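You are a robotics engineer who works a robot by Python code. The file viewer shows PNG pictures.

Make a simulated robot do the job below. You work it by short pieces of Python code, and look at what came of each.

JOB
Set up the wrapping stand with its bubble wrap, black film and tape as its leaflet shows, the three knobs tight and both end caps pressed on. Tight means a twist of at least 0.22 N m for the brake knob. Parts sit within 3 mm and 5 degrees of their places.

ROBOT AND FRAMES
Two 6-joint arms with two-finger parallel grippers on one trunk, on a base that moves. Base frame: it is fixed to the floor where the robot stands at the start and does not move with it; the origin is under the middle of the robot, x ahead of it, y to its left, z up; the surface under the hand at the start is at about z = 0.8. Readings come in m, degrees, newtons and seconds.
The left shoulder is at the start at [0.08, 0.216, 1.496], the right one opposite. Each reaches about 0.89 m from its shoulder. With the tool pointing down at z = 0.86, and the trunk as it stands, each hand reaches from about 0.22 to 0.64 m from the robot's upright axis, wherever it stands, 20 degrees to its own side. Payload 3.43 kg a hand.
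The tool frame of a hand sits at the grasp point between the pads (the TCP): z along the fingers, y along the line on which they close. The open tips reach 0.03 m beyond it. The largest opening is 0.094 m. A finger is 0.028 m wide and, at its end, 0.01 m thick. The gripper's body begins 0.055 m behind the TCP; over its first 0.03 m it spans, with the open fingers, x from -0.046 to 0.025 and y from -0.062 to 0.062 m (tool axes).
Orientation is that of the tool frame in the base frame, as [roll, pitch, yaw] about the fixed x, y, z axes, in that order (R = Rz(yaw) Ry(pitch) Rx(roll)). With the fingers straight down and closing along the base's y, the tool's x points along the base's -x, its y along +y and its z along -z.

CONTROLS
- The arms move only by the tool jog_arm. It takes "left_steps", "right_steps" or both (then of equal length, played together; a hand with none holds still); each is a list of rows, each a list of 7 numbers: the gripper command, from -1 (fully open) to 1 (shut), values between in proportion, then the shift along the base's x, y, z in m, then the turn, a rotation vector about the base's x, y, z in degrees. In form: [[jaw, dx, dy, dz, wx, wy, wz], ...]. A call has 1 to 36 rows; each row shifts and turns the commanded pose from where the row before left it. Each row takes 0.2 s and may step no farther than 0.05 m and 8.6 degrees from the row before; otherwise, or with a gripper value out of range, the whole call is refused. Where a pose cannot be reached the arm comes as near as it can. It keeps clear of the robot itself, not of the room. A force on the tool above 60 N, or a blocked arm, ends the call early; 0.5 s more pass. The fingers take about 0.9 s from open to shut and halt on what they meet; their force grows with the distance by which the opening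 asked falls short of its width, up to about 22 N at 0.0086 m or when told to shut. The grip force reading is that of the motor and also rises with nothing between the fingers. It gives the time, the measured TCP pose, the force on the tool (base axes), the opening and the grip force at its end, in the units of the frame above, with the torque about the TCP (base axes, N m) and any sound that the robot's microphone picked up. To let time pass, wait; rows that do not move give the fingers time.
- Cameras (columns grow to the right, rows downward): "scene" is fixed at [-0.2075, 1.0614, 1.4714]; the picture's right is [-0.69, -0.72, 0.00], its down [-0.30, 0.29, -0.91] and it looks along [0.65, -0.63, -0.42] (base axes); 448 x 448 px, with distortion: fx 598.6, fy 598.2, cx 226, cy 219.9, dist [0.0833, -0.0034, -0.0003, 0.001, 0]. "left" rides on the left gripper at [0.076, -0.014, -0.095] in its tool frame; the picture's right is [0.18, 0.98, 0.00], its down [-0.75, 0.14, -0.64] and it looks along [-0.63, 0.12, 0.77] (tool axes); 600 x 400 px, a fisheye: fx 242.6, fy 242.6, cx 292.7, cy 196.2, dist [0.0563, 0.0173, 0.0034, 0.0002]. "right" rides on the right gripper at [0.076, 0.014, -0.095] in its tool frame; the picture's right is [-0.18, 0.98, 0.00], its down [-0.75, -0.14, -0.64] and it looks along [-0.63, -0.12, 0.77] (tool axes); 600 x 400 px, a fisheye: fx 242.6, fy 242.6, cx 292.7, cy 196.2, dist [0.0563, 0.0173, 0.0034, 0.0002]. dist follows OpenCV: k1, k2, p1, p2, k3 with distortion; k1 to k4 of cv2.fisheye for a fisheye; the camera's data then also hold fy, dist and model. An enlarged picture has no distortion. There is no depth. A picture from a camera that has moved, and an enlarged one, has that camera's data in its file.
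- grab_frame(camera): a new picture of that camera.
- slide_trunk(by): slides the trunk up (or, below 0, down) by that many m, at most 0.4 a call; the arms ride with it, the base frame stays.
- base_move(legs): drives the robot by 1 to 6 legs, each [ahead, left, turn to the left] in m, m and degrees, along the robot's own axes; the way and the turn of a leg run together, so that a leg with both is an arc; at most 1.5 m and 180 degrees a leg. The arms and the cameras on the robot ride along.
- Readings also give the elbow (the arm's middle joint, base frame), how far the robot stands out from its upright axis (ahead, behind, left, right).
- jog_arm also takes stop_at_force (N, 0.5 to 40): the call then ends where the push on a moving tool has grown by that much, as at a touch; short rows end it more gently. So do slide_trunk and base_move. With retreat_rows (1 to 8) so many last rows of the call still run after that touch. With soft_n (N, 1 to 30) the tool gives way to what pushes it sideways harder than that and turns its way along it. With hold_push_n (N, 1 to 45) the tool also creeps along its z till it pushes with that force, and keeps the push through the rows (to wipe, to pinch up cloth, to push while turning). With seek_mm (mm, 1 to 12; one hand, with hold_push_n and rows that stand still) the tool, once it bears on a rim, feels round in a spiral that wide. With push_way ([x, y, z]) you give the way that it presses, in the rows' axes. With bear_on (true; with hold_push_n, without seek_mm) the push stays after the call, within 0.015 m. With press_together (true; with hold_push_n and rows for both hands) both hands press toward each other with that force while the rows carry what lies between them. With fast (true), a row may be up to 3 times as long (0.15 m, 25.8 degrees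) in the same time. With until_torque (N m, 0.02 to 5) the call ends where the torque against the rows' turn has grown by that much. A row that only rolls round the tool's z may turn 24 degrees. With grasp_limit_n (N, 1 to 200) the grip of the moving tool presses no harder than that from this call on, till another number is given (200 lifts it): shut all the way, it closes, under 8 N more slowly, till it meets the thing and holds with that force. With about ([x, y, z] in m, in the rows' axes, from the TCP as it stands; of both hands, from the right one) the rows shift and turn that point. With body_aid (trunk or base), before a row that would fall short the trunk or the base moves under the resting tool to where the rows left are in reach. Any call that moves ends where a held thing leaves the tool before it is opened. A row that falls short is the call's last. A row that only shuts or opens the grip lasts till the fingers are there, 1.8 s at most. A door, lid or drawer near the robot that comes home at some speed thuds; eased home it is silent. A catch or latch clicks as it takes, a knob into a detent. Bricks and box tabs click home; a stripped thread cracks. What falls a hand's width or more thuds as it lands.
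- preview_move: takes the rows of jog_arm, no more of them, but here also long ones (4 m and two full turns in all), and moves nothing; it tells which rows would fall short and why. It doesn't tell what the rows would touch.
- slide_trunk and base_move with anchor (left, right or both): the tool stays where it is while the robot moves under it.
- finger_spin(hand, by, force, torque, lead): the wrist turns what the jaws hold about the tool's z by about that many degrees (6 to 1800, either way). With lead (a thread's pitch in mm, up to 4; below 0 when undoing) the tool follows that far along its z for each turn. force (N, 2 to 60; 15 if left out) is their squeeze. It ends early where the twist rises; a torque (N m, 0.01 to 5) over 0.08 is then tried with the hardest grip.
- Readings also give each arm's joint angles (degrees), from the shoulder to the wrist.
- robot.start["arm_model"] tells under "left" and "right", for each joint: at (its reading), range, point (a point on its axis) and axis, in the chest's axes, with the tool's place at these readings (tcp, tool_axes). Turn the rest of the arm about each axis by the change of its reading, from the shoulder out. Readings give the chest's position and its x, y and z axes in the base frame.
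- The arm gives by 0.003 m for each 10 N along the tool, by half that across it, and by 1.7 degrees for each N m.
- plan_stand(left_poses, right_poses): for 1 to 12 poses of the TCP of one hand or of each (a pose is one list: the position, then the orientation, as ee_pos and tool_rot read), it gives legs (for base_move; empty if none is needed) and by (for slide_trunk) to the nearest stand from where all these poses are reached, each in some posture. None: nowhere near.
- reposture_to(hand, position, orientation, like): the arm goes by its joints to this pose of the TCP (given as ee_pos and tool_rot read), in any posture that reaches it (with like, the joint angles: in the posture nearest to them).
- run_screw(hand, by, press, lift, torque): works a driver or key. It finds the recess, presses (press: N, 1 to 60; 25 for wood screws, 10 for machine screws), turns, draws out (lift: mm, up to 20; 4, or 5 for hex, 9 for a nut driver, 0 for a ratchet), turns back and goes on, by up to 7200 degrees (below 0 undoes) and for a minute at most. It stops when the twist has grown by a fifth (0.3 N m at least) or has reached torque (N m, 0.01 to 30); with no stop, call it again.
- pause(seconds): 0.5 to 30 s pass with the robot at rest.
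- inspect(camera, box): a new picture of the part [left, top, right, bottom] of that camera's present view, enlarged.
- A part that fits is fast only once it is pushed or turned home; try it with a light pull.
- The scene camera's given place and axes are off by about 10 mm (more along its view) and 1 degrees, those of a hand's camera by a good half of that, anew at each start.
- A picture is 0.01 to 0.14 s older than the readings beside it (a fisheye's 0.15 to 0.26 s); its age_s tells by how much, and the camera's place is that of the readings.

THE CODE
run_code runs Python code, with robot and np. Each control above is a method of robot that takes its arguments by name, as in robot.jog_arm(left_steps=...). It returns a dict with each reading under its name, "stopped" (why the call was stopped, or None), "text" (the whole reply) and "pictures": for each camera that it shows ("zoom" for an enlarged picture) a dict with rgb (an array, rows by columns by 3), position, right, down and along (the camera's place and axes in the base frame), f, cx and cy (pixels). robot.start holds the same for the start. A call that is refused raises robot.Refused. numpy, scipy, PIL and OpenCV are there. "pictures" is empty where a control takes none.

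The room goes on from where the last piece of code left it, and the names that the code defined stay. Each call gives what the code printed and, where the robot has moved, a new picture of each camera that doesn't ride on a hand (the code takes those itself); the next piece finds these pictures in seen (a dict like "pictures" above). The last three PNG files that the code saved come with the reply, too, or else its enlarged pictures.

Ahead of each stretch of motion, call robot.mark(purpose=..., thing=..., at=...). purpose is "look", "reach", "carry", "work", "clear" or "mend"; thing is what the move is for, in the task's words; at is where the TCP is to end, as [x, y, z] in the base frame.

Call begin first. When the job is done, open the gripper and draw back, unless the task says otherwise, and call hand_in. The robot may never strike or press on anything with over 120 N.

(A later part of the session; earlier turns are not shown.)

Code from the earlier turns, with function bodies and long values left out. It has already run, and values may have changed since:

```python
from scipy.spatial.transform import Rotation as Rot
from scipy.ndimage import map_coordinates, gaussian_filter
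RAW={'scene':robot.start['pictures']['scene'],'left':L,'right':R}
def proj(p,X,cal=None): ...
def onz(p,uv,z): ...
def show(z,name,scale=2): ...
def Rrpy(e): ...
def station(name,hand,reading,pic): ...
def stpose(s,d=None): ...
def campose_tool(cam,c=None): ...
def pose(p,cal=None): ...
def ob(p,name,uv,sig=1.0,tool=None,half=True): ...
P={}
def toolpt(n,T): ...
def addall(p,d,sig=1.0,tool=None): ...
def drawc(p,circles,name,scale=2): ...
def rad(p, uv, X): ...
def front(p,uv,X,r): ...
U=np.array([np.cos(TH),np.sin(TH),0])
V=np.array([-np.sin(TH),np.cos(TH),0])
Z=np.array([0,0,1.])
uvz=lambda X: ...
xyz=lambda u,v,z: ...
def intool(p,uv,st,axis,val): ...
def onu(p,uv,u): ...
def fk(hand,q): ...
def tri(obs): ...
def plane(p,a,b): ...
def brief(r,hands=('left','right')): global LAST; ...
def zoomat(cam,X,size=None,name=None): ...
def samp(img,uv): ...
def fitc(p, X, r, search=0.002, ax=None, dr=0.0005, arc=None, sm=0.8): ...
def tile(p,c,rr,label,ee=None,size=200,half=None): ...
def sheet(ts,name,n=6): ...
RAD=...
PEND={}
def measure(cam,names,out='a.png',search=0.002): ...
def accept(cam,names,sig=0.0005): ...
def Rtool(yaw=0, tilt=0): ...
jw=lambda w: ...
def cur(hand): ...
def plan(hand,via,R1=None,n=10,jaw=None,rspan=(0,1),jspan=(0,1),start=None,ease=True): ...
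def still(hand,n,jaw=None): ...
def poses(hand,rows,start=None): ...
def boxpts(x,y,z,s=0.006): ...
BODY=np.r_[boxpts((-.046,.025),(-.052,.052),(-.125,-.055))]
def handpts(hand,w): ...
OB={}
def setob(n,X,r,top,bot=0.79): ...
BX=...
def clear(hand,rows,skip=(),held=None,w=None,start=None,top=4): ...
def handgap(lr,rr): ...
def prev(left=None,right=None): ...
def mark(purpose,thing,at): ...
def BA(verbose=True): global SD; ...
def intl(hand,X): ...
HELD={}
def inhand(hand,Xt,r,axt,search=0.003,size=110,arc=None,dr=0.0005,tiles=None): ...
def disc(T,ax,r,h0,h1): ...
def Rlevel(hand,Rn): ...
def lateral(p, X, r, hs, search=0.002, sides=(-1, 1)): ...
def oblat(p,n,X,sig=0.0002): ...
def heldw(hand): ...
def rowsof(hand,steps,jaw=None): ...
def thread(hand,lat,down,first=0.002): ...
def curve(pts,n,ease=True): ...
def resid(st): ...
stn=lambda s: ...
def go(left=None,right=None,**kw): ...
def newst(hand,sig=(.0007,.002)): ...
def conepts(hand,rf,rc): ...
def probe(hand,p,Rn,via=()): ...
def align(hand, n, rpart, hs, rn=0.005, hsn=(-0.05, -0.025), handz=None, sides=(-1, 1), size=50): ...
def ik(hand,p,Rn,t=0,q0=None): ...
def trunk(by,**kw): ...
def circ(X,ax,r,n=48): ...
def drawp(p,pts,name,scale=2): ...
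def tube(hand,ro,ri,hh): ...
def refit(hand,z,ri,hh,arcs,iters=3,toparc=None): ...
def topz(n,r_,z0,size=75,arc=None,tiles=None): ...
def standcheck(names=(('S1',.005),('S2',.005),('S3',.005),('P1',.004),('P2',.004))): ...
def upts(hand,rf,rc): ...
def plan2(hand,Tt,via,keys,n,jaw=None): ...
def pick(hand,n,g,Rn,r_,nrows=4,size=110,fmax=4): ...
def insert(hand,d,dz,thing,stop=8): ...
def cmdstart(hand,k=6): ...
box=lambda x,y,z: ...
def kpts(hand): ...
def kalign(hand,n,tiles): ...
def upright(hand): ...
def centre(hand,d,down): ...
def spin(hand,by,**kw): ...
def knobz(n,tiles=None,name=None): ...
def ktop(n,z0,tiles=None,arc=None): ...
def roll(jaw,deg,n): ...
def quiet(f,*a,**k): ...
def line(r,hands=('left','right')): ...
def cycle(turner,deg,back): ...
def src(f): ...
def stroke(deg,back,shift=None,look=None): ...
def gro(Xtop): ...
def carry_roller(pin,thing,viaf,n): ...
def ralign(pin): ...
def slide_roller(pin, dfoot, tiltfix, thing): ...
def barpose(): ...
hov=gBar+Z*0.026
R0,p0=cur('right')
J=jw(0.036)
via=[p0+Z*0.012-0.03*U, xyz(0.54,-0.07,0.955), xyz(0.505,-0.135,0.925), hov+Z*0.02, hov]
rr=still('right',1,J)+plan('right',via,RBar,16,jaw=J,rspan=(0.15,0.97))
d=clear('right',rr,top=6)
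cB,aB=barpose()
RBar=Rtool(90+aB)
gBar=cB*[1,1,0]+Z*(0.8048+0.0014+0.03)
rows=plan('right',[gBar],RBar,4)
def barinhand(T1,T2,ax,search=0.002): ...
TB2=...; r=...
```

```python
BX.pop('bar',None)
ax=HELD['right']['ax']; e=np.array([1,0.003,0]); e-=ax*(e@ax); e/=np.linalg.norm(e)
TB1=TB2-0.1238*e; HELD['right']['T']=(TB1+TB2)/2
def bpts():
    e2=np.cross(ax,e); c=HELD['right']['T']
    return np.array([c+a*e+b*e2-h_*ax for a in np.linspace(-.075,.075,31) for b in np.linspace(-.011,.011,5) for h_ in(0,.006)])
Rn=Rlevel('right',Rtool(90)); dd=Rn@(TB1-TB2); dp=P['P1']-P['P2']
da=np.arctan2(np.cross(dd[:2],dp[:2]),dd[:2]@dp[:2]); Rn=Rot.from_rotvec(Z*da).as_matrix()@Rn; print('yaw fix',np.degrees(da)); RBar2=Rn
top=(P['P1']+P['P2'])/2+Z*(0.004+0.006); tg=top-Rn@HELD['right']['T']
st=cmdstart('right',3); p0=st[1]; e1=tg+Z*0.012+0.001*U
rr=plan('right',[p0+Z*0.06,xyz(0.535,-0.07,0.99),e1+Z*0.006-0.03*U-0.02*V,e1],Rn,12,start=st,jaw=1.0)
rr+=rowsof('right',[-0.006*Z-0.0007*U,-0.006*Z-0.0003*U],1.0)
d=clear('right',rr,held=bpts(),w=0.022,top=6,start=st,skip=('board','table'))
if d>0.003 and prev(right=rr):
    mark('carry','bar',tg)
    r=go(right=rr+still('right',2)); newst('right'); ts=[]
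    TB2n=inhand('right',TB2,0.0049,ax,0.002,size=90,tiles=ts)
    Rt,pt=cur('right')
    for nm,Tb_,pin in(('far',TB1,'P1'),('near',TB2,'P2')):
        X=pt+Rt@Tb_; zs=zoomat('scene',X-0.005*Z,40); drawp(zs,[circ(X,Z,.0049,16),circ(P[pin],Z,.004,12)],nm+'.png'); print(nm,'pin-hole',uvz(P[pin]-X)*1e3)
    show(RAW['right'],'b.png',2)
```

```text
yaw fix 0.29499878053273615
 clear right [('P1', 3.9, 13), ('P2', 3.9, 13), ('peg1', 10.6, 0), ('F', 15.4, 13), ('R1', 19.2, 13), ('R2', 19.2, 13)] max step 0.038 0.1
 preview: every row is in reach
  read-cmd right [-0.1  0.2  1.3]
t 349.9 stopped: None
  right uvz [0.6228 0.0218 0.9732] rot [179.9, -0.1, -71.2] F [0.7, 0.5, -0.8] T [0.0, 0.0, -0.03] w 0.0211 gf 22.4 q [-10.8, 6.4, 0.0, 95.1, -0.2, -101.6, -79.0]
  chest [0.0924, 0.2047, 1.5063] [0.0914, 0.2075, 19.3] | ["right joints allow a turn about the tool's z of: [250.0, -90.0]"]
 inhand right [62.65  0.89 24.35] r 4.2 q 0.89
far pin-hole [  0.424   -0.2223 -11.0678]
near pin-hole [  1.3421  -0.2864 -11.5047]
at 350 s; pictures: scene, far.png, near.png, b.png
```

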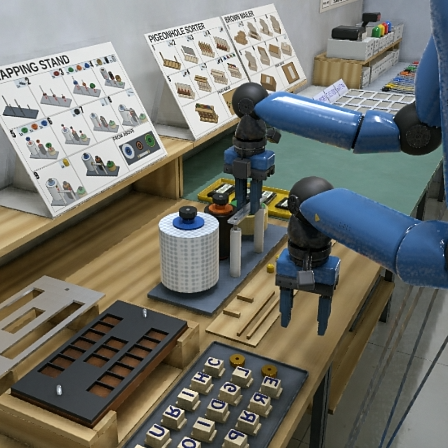

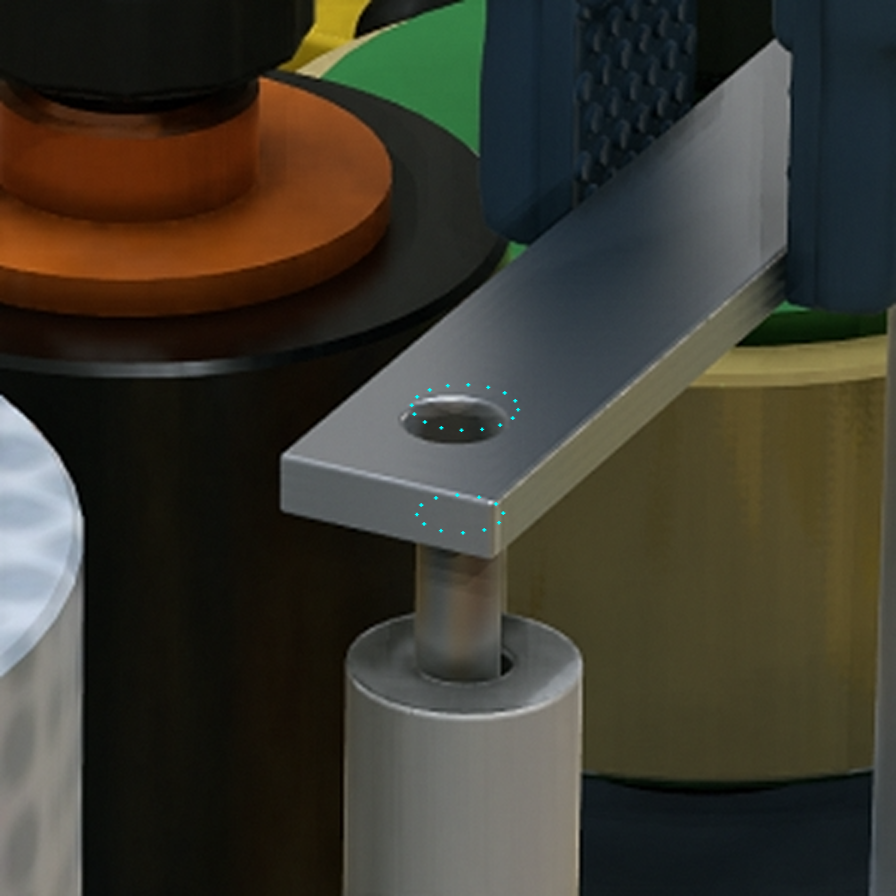

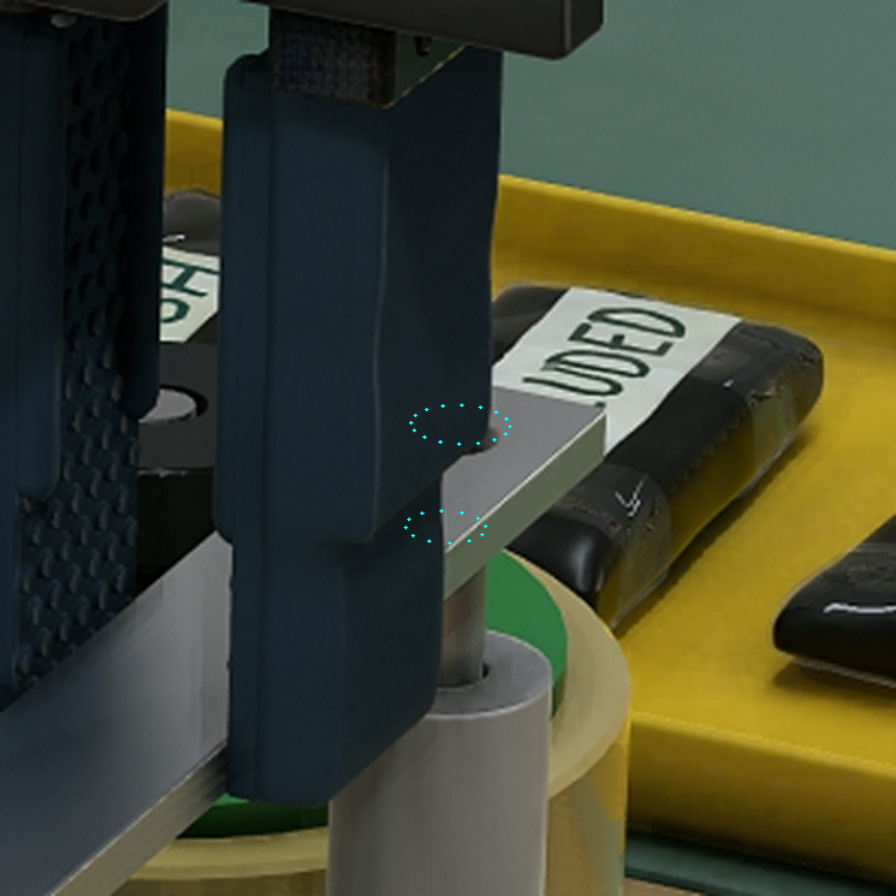

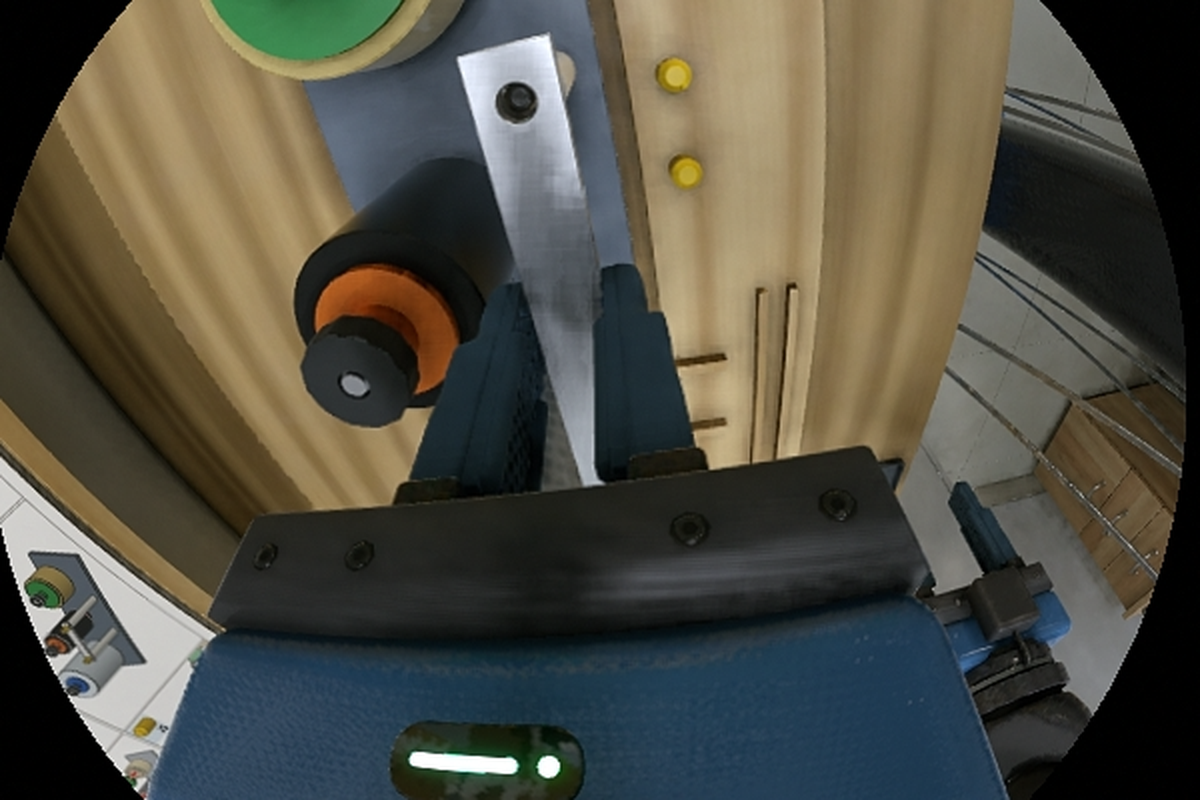

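```python
Rt,pt=cur('right'); ts=[]
Xn=pt+Rt@TB2; Xf=pt+Rt@TB1
zh=zoomat('right',Xn,45)
c,rr_,q,ee=fitc(zh,P['P2'],.0027,0.002,dr=0.0003); ts.append(tile(zh,c,rr_,'pin',ee,500,half=130)); print('hand: pin',uvz(c-P['P2'])*1e3,rr_,q); cp2=c
c,rr_,q,ee=fitc(zh,Xn,.005,0.0005,dr=0); ts.append(tile(zh,c,rr_,'hole',ee,500,half=130)); print('hand: hole',uvz(c-Xn)*1e3,rr_,q)
print('near pin - hole',uvz(cp2-Xn)*1e3)
zs=zoomat('scene',Xf-0.005*Z,40)
c,rr_,q,ee=fitc(zs,Xf+0.002*V,.0049,0.003,dr=0); ts.append(tile(zs,c,rr_,'far',ee,500)); print('scene: far hole',uvz(c-Xf)*1e3,q)
o2,r2,e_=lateral(zs,P['P1'],.004,np.linspace(-.011,-.007,8),0.0012); print('pin',o2*1e3,r2*1e3,uvz(e_),'lateral pin-hole',((P['P1']-c)@e_+o2)*1e3)
o=pose(zs)[1]; dd=c-o; t=((P['P1']-o)[:2]@dd[:2])/(dd[:2]@dd[:2]); print('far hole height if over the pin',(o+t*dd)[2])
c,rr_,q,ee=fitc(zoomat('right',P['S2'],60),P['S2'],.0041,0.002,dr=0.0003); print('hand: S2 tip',uvz(c-P['S2'])*1e3,rr_,q)
sheet(ts,'a.png')
measure('right',['c1','c2'],'b.png')
```

```text
hand: pin [-1.3958  0.3154  0.    ] 0.003284848602483988 2.178842907324193
hand: hole [ 0.2437 -0.0178  0.    ] 0.004999986214031055 2.005036003315892
near pin - hole [ -0.0537   0.029  -11.5047]
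scene: far hole [-0.728   3.0899  0.    ] 1.11719036035439
pin 0.21381528471987102 4.271410919210144 [-0.9005 -0.4348  0.    ] lateral pin-hole 0.6166048766684369
far hole height if over the pin 0.9465750416790578
hand: S2 tip [0.1211 0.4886 0.    ] 0.004035035934961014 0.2753832437120832
right c1 d_uv [-1.2   0.23] r 4.65 q 0.16 f 1253.5
right c2 d_uv [-1.38 -0.19] r 4.61 q 0.09 f 1063.6
at 350 s; pictures: a.png, b.png
```

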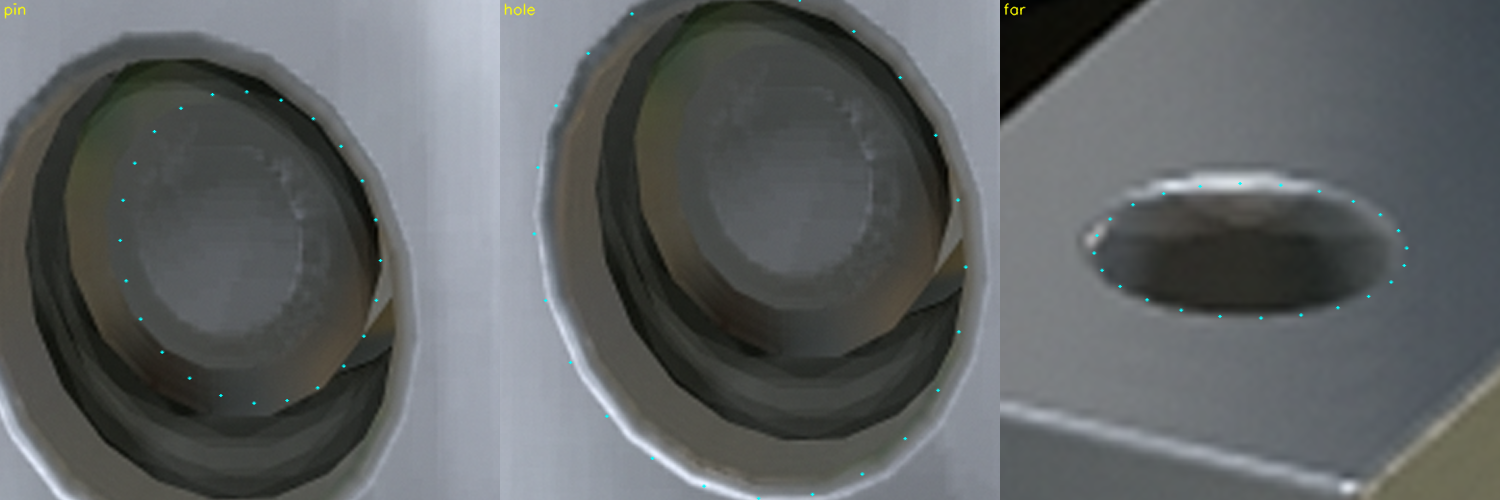

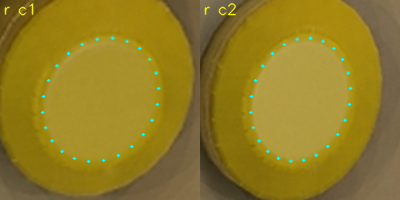

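```python
ch=Xn+xyz(0.0002437,-0.0000178,0); m=proj(zh,ch)[0]; s=500/2/130
uvp=m+(np.array([290,180])-250)/s; Xp=onz(zh,uvp[None],P['P2'][2]+0.001)[0]
uvh=m+(np.array([262,238])-250)/s; Xh_=onz(zh,uvh[None],Xn[2])[0]
print('pin-model',uvz(Xp-P['P2'])*1e3,'hole-model',uvz(Xh_-Xn)*1e3,'near pin-hole',uvz(Xp-Xh_)*1e3)
drawp(zh,[circ(Xp,Z,.0023,20),circ(Xp-0.0017*Z,Z,.004,30),circ(Xh_,Z,.005,30),circ(Xh_-0.006*Z,Z,.0048,30)],'a.png',1.8)
# bar direction from its long edge in the hand picture
zz=zoomat('right',pt+Rt@np.array([0.02,-0.005,0.0245]),230); img=np.sqrt(gaussian_filter(zz['rgb'].astype(float),(.7,.7,0))+4)
out=[]
for side in(-1,1):
  pts=[]
  for x in np.arange(-0.06,0.072,0.003):
    if (side==1 and x<0.02) or (side==-1 and -0.012<x<0.02): continue
    ys=np.arange(0.0095,0.0125,0.00004)*side; Q=pt+(np.c_[0*ys+x,ys,0*ys+0.0245])@Rt.T; uv=proj(zz,Q)
    if uv.min()<3 or uv[:,0].max()>zz['rgb'].shape[1]-3 or uv[:,1].max()>zz['rgb'].shape[0]-3: continue
    I=samp(img,uv); g=np.linalg.norm(I[8:]-I[:-8],axis=1); pts.append((round(x*1e3),round(ys[4:-4][g.argmax()]*1e3,2),round(g.max(),1)))
  print(side,pts)
```

```text
pin-model [-0.86   -0.1223  1.    ] hole-model [-0.0995 -0.1876  0.    ] near pin-hole [  0.5815  -0.2211 -10.5047]
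-1 [(-60, np.float64(-10.94), np.float64(3.0)), (-57, np.float64(-10.7), np.float64(3.3)), (-54, np.float64(-10.78), np.float64(3.4)), (-51, np.float64(-10.86), np.float64(3.2)), (-48, np.float64(-10.9), np.float64(3.3)), (-45, np.float64(-10.94), np.float64(3.4)), (-42, np.float64(-10.7), np.float64(2.8)), (-39, np.float64(-10.86), np.float64(3.1)), (-36, np.float64(-10.98), np.float64(3.0)), (-33, np.float64(-10.86), np.float64(2.9)), (-30, np.float64(-10.9), np.float64(2.9)), (-27, np.float64(-10.86), np.float64(3.2)), (-24, np.float64(-10.78), np.float64(3.0)), (-21, np.float64(-10.7), np.float64(3.3)), (-18, np.float64(-10.9), np.float64(1.8)), (-15, np.float64(-10.82), np.float64(3.3)), (21, np.float64(-11.54), np.float64(0.7)), (24, np.float64(-10.66), np.float64(2.9)), (27, np.float64(-10.58), np.float64(3.5)), (30, np.float64(-10.62), np.float64(3.9)), (33, np.float64(-10.7), np.float64(4.9)), (36, np.float64(-10.74), np.float64(5.4)), (39, np.float64(-10.58), np.float64(5.3)), (42, np.float64(-10.7), np.float64(5.8)), (45, np.float64(-10.66), np.float64(6.4)), (48, np.float64(-10.58), np.float64(6.2)), (51, np.float64(-10.54), np.float64(5.3)), (54, np.float64(-10.42), np.float64(4.7)), (57, np.float64(-10.38), np.float64(4.7)), (60, np.float64(-10.46), np.float64(4.8)), (63, np.float64(-10.42), np.float64(5.7)), (66, np.float64(-10.34), np.float64(5.8)), (69, np.float64(-10.34), np.float64(6.0))]
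1 [(21, np.float64(11.46), np.float64(1.3)), (24, np.float64(11.5), np.float64(1.1)), (27, np.float64(11.06), np.float64(1.0)), (30, np.float64(11.54), np.float64(1.2)), (33, np.float64(10.74), np.float64(1.9)), (36, np.float64(10.78), np.float64(2.8)), (39, np.float64(10.78), np.float64(3.9)), (42, np.float64(10.82), np.float64(4.1)), (45, np.float64(10.78), np.float64(5.3)), (48, np.float64(10.86), np.float64(6.0)), (51, np.float64(10.82), np.float64(5.7)), (54, np.float64(10.86), np.float64(6.4)), (57, np.float64(10.86), np.float64(6.0)), (60, np.float64(10.86), np.float64(4.8)), (63, np.float64(10.86), np.float64(6.0)), (66, np.float64(10.86), np.float64(6.2)), (69, np.float64(10.9), np.float64(6.3))]
at 350 s; pictures: a.png
```

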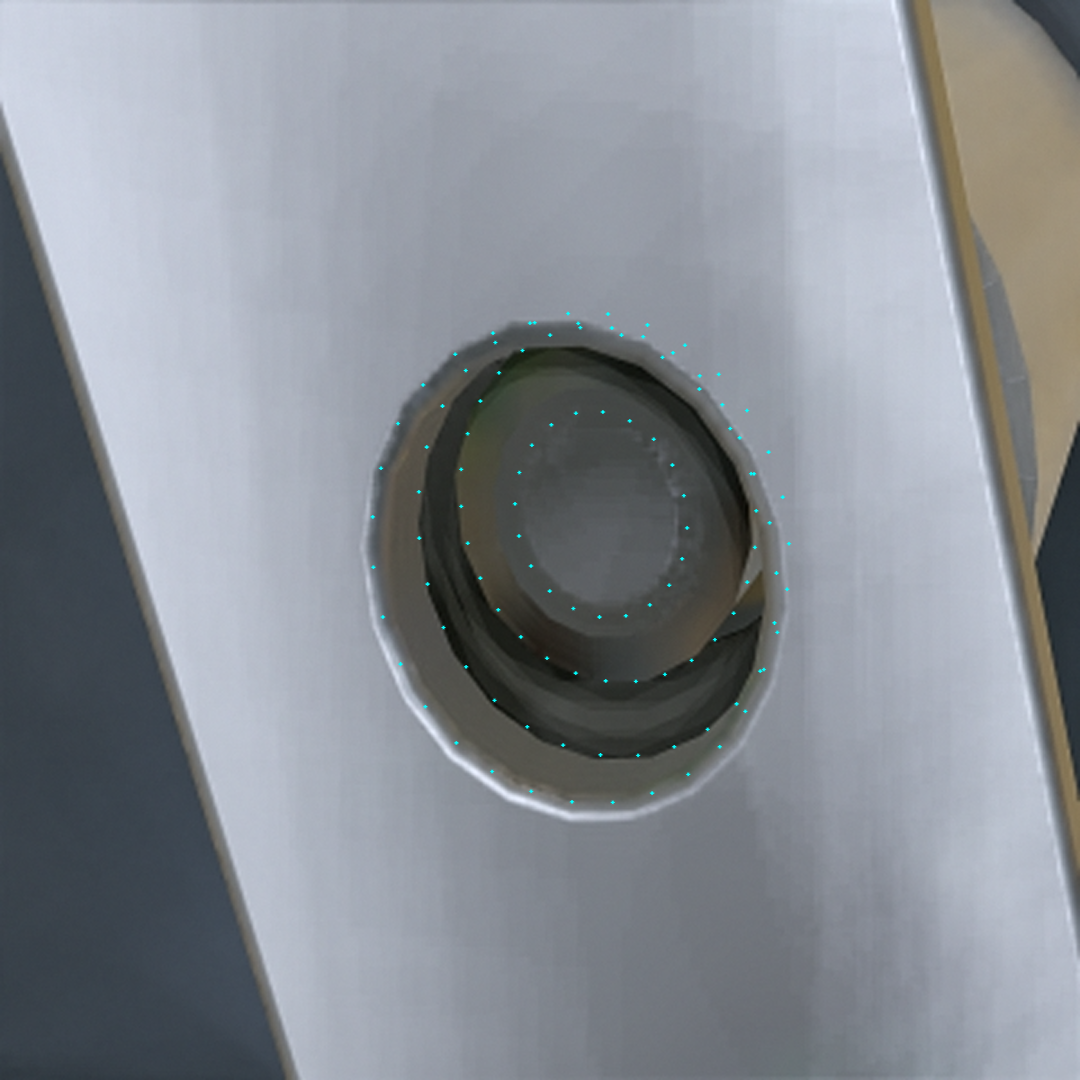

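```python
d=xyz(0.0,-0.0002,0)
rows=[[1.0]+list(map(float,d*k-Z*m))+[0,0,0.45*k] for k,m in((.7,.001),(.3,.002))]+rowsof('right',[-.0025*Z,-.003*Z,-.004*Z,-.004*Z,-.002*Z,-.0015*Z,-.001*Z],1.0)
mark('work','bar',cur('right')[1]-0.0195*Z)
r=go(right=rows,stop_at_force=5); newst('right')
print('F',uvz(np.array(r['right_ft_force'])),'bar top z',heldw('right')[2])
zoomat('scene',(P['P1']+P['P2'])/2-0.01*Z,70,'a.png'); zoomat('right',P['P2'],80,'b.png')
```

```text
read-cmd right [ 0.6 -1.6  1.6]
t 352.1 stopped: None
  right uvz [0.6235 0.0199 0.9525] rot [-179.9, 0.2, -70.7] F [0.1, 0.7, 2.2] T [0.17, 0.06, -0.04] w 0.0211 gf 21.8 q [-10.6, 6.1, 0.0, 91.9, 0.1, -98.0, -79.7]
  chest [0.0929, 0.2048, 1.5063] [0.0913, 0.2075, 19.3] | ["right joints allow a turn about the tool's z of: [250.0, -90.0]"]
F [0.3224 0.6293 2.2   ] bar top z 0.9281065229173567
at 352 s; pictures: scene, a.png, b.png
```

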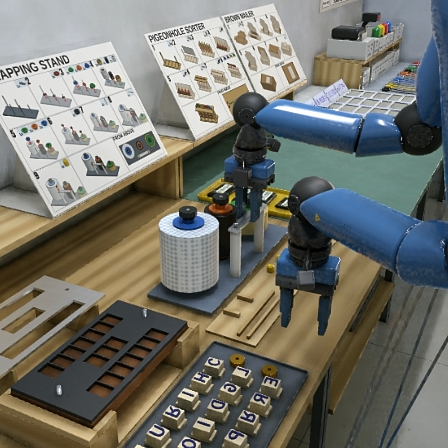

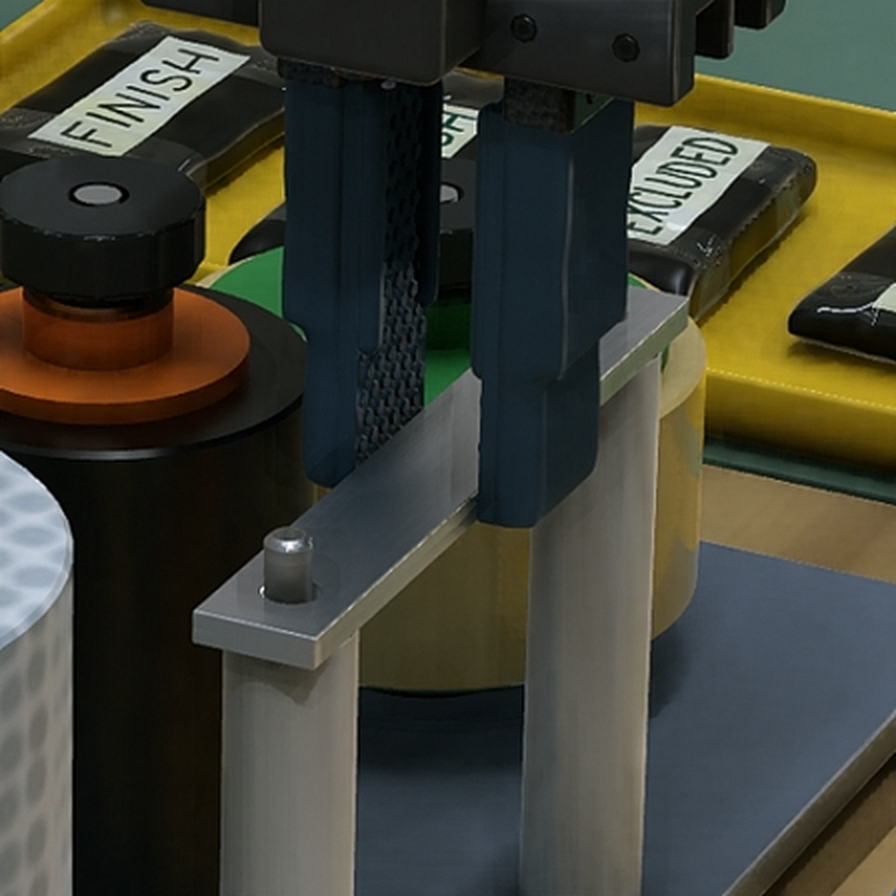

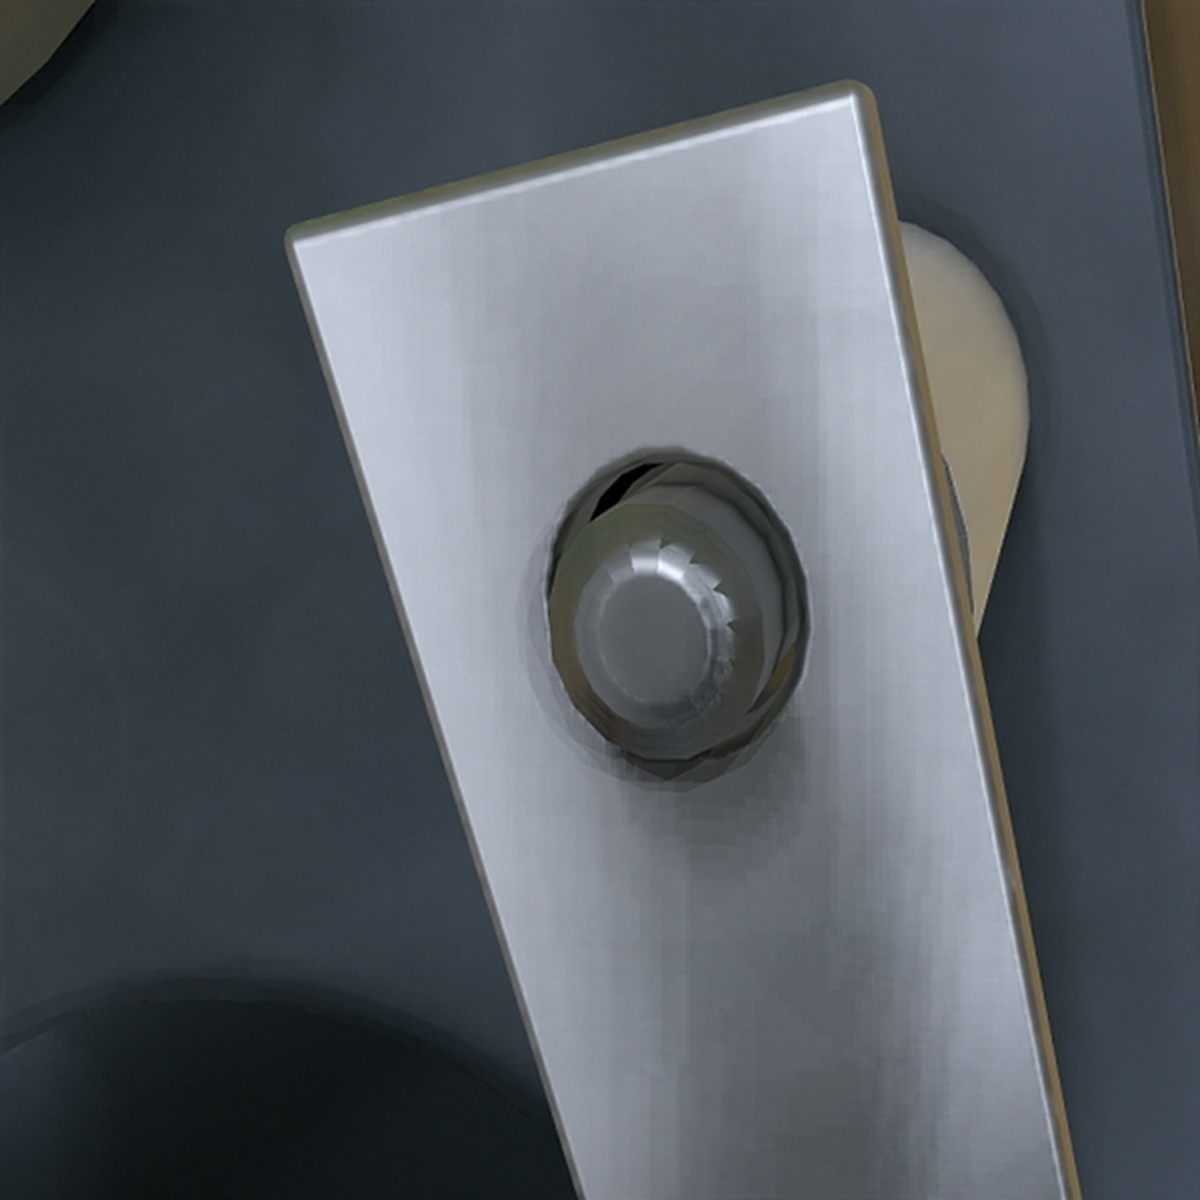

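```python
accept('right',['c1','c2'],0.0004); BA(False); print(uvz(P['c1']),uvz(P['c2']))
BX['barup']=(0.6125,0.6345,-0.055,0.097,0.928)
print(BODY.min(0),BODY.max(0))
RC=Rtool(0,-10)
def gcap(n): return P[n]*[1,1,0]+Z*0.8129-RC@np.array([0,0,0.026])
gc=gcap('c1'); hov=gc+Z*0.026; J=jw(0.030)
st=cmdstart('right',1); p0=st[1]
via=[p0+Z*0.028, xyz(0.575,0.021,0.985), xyz(0.555,0.021,0.94), hov+Z*0.02-0.002*U, hov]
rr=still('right',1,J)+plan('right',via,RC,16,jaw=J,rspan=(0.1,0.85),start=st)
d=clear('right',rr,top=8,start=st); prev(right=rr)
for n in('c1','c2'): clear('right',still('right',1,J),start=(RC,gcap(n)),top=6)
```

```text
[0.5668 0.0205 0.8204] [ 0.5668 -0.0295  0.8204]
[-0.046 -0.052 -0.125] [ 0.025  0.052 -0.055]
 clear right [('barup', 3.4, 2), ('F', 5.0, 0), ('c1', 15.6, 16), ('U2', 16.0, 0), ('R1', 16.9, 16), ('R2', 17.1, 16), ('K2', 17.6, 0), ('c2', 22.4, 16)] max step 0.018 9.1
 preview: every row is in reach
 clear right [('board', 1.5, 0), ('table', 6.5, 0), ('c1', 7.0, 0), ('barup', 14.5, 0), ('R1', 16.3, 0), ('R2', 16.4, 0)] max step 0.0 0.0
 clear right [('board', 1.5, 0), ('table', 6.5, 0), ('c2', 6.8, 0), ('barup', 14.4, 0), ('R2', 14.6, 0), ('c1', 17.0, 0)] max step 0.0 0.0
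at 352 s; pictures: scene
```

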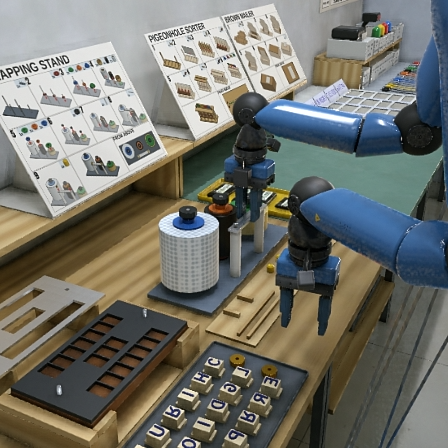

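```python
via=[p0+Z*0.04, xyz(0.57,0.021,0.99), xyz(0.556,0.021,0.94), hov+Z*0.02-0.002*U, hov]
rr=still('right',1,J)+plan('right',via,RC,18,jaw=J,rspan=(0.15,0.9),start=st)
d=clear('right',rr,top=5,start=st)
if d>0.0035 and prev(right=rr) and max(np.linalg.norm(a[4:]) for a in rr)<8.6:
    mark('clear','bar',p0+Z*0.03)
    r=go(right=rr[:1])
    if r['right_grip_width']>0.027:
        mark('reach','first yellow end cap',gc)
        r=go(right=rr[1:]+still('right',2,J)); newst('right')
        measure('right',['c1','c2'],'a.png',search=0.003)
        show(RAW['right'],'b.png',2); zoomat('scene',(P['P1']+P['P2'])/2-0.04*Z,110,'c.png')
```

```text
clear right [('barup', 3.6, 2), ('F', 5.0, 0), ('c1', 15.6, 18), ('U2', 16.0, 0), ('R1', 16.9, 18)] max step 0.017 8.1
 preview: every row is in reach
  read-cmd right [ 0.3 -1.9 -0.2]
t 352.8 stopped: None
  right uvz [0.6233 0.0195 0.9507] rot [-180.0, 0.1, -70.7] F [-0.4, -0.1, 0.3] T [-0.01, -0.03, -0.03] w 0.0301 gf 0.1 q [-10.6, 6.1, 0.0, 91.7, 0.1, -97.8, -79.7]
  chest [0.0926, 0.2048, 1.5078] [0.0914, 0.2074, 19.3] | ["right joints allow a turn about the tool's z of: [250.0, -90.0]"]
  read-cmd right [-0.3  0.3  1.3]
t 356.9 stopped: None
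  right uvz [0.5616 0.0223 0.8641] rot [-179.9, 10.3, -160.8] F [-0.2, 0.1, -0.7] T [0.0, 0.01, -0.01] w 0.0301 gf 0.0 q [-14.4, -7.4, 0.0, 90.1, -2.8, -72.9, 14.9]
  chest [0.0922, 0.2048, 1.5079] [0.0914, 0.2075, 19.3] | ["right joints allow a turn about the tool's z of: [150.0, -180.0]"]
right c1 d_uv [ 0.43 -0.06] r 5.01 q 0.26 f 1513.1
right c2 d_uv [ 0.44 -0.31] r 5.0 q 0.53 f 1386.4
at 357 s; pictures: scene, a.png, b.png, c.png
```

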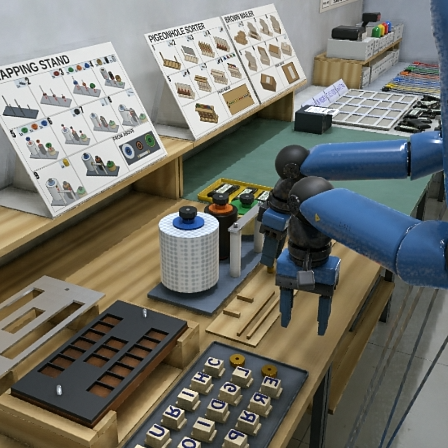

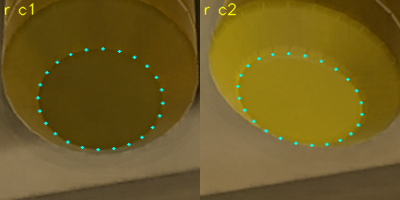

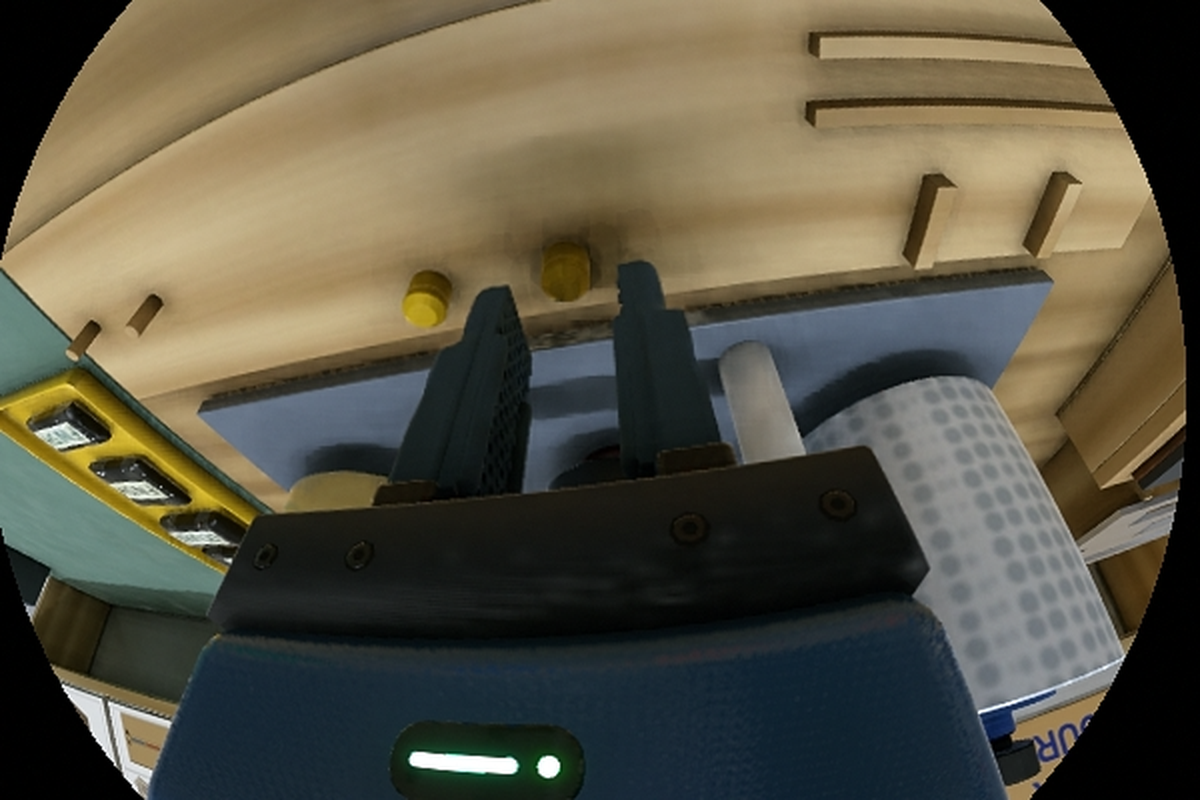

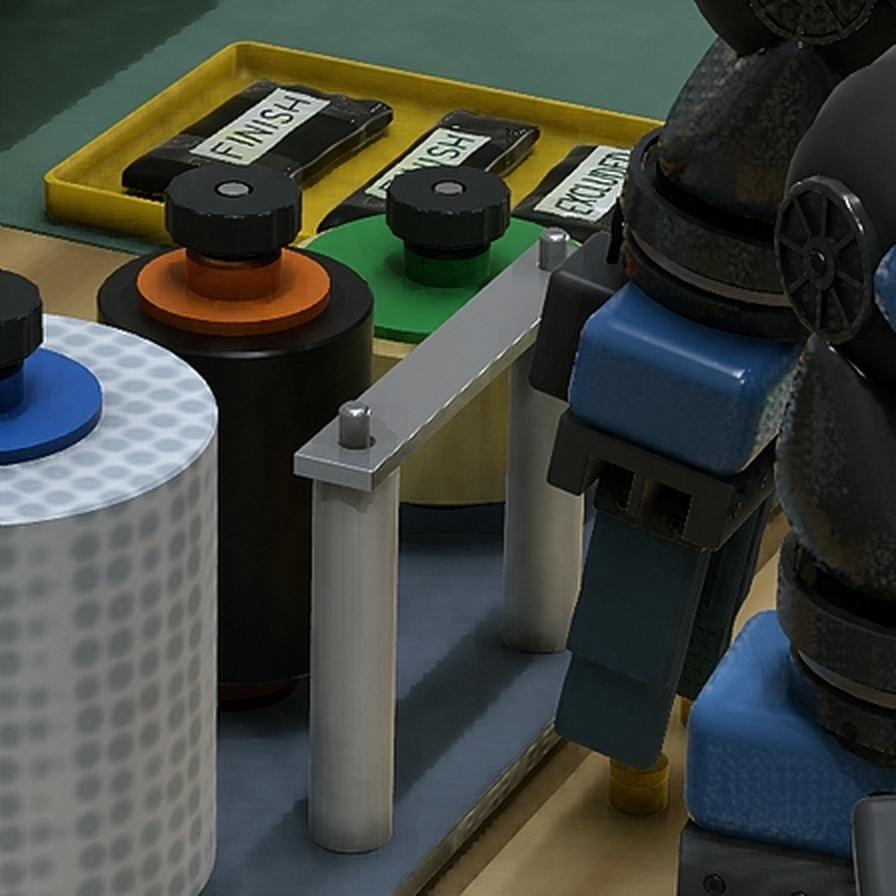

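```python
accept('right',['c1','c2'],0.0007); BA(False); print(uvz(P['c1']),uvz(cur('right')[1]))
def capfit(Xt,ax,name='a.png',search=0.002):
    # cap's top centre in the tool frame, from its foot outline and the outline of its shoulder
    Rt,pt=cur('right'); A=Rt@ax; X=pt+Rt@Xt; z=zoomat('right',X-0.006*A,70)
    c1_,r1,q1,ee=fitc(z,X,.0049,search,ax=A,dr=0.0003)
    c2_,r2,q2,ee=fitc(z,X-0.0153*A,.008,search,ax=A,dr=0,arc=[(125,235)])
    print(' cap top',(Rt.T@(c1_-pt)*1e3).round(2),round(r1*1e3,2),round(q1,2),' foot->top',(Rt.T@(c2_+0.0153*A-pt)*1e3).round(2),round(q2,2))
    drawp(z,[circ(c1_,A,r1,24),circ(c2_,A,.008,32)],name,1.5)
    return Rt.T@(c1_-pt), Rt.T@(c2_+0.0153*A-pt)
def pickcap(n):
    g=gcap(n); rows=plan('right',[g],RC,4); clear('right',rows)
    r=go(right=rows+still('right',1))
    if r['stopped'] is not None or np.linalg.norm(r['right_ft_force'])>3: return None
    r=go(right=still('right',2,1.0)); newst('right'); ax=cur('right')[0].T@Z
    Ta,Tb_=capfit(intl('right',P[n]),ax); HELD['right']=dict(T=(Ta+Tb_)/2,ax=ax); print(' moved by',uvz(heldw('right')-P[n])*1e3); return r
r=pickcap('c1'); zoomat('scene',P['c1'],40,'b.png')
```

```text
[0.5668 0.0205 0.8204] [0.5616 0.0226 0.8631]
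 clear right [('board', 1.5, 3), ('c1', 6.2, 1), ('table', 6.5, 3), ('barup', 14.5, 3)] max step 0.009 0.1
  read-cmd right [-0.1  0.1  1.2]
t 358.0 stopped: None
  right uvz [0.5625 0.0199 0.8394] rot [179.9, 9.5, -160.8] F [0.7, 0.5, -0.9] T [0.0, 0.0, -0.01] w 0.0301 gf 0.0 q [-13.6, -5.9, 0.0, 84.2, -2.3, -69.1, 14.2]
  chest [0.0923, 0.2048, 1.5079] [0.0914, 0.2075, 19.3] | ["right joints allow a turn about the tool's z of: [150.0, -180.0]"]
  read-cmd right [-0.2 -0.1  0.8]
t 359.0 stopped: None
  right uvz [0.5625 0.0198 0.839 ] rot [179.9, 9.5, -160.8] F [0.2, 0.2, 0.6] T [-0.01, -0.02, 0.0] w 0.0153 gf 21.8 q [-13.6, -5.8, 0.0, 84.1, -2.3, -69.1, 14.2]
  chest [0.0922, 0.2048, 1.5079] [0.0914, 0.2075, 19.3] | ["right joints allow a turn about the tool's z of: [150.0, -180.0]"]
 cap top [-1.1  -0.16 18.76] 4.98 1.16  foot->top [-0.63  0.08 18.68] 0.21
 moved by [-0.2639 -0.1735  0.    ]
at 359 s; pictures: scene, a.png, b.png
```

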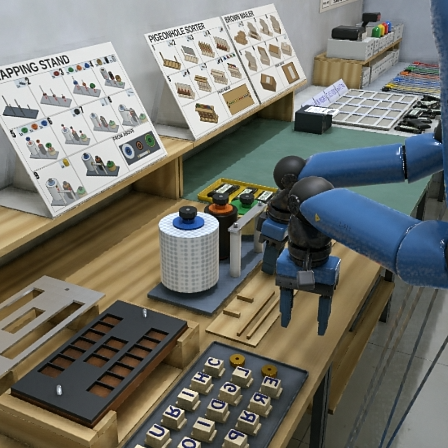

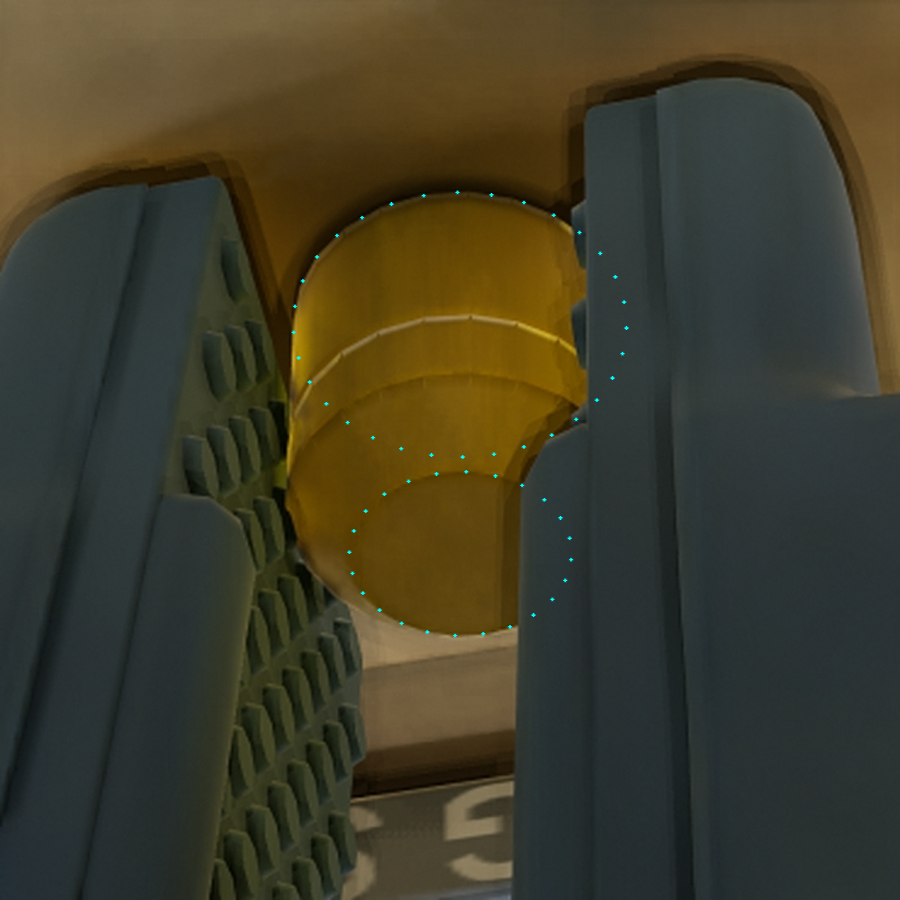

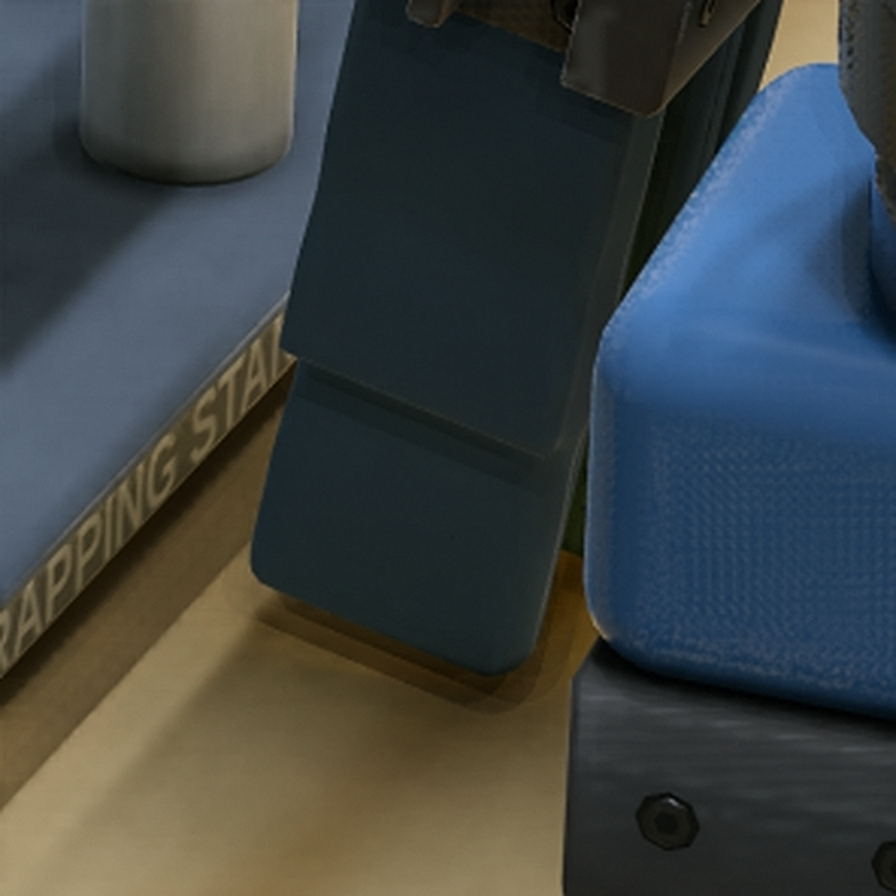

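```python
def cpts(): H=HELD['right']; return disc(H['T'],H['ax'],.008,-.0153,0)
def carrycap(n,pin,thing,nrows=13):
    OB.pop(n,None); H=HELD['right']; Rn=Rlevel('right',RC)
    tg=P[pin]+Z*(0.013+0.0153)-Rn@H['T']; st=cmdstart('right',3); p0=st[1]; e1=tg+Z*0.008+0.001*U
    mid=(p0*0.5+e1*0.5); mid=xyz(uvz(p0)[0],uvz(mid)[1],1.0)
    rr=plan('right',[p0+Z*0.07-0.003*U,mid,e1+Z*0.006-0.015*U,e1],Rn,nrows,start=st,jaw=1.0)+rowsof('right',[-0.004*Z-0.0007*U,-0.004*Z-0.0003*U],1.0)
    d=clear('right',rr,held=cpts(),w=0.016,top=6,start=st,skip=('board','table'))
    if d>0.006 and prev(right=rr):
        mark('carry',thing,tg); r=go(right=rr+still('right',2)); newst('right'); return True
if carrycap('c1','P1','first yellow end cap'):
    Ta,Tb_=capfit(HELD['right']['T'],HELD['right']['ax'],'c.png')
    RAD['P1']=RAD['P2']=0.0025; RAD['S1']=RAD['S2']=RAD['S3']=0.0041
    measure('right',['P1','P2','S1','S2','S3','c2'],'a.png',search=0.003); show(RAW['right'],'b.png',2)
```

```text
clear right [('P1', 12.9, 14), ('barup', 13.6, 0), ('R2', 15.5, 0), ('R1', 16.0, 0), ('plate', 18.9, 0), ('B', 19.7, 14)] max step 0.026 0.0
 preview: every row is in reach
  read-cmd right [-0.3 -0.6  1.8]
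t 362.5 stopped: None
  right uvz [0.6193 0.0815 0.985 ] rot [180.0, 9.6, -161.4] F [-0.6, 0.8, 0.2] T [0.02, -0.03, 0.01] w 0.0153 gf 21.8 q [-20.8, 3.3, 0.0, 100.4, -3.4, -94.7, 20.7]
  chest [0.0922, 0.2048, 1.5079] [0.0914, 0.2075, 19.3] | ["right joints allow a turn about the tool's z of: [150.0, -190.0]"]
 cap top [-1.15 -0.07 18.76] 4.99 0.75  foot->top [-0.83 -0.07 18.71] 0.81
right P1 d_uv [0.32 2.87] r 2.88 q 1.19 f 1503.9
right P2 d_uv [ 0.33 -0.91] r 2.82 q 0.67 f 1068.1
right S1 d_uv [0.03 1.92] r 4.1 q 0.73 f 1216.7
right S2 d_uv [2.65 2.9 ] r 3.43 q 1.14 f 1456.4
right S3 d_uv [-0.32 -0.26] r 4.09 q 0.18 f 1067.2
right c2 d_uv [-0.51 -0.39] r 4.58 q 0.08 f 901.5
at 363 s; pictures: scene, c.png, a.png, b.png
```

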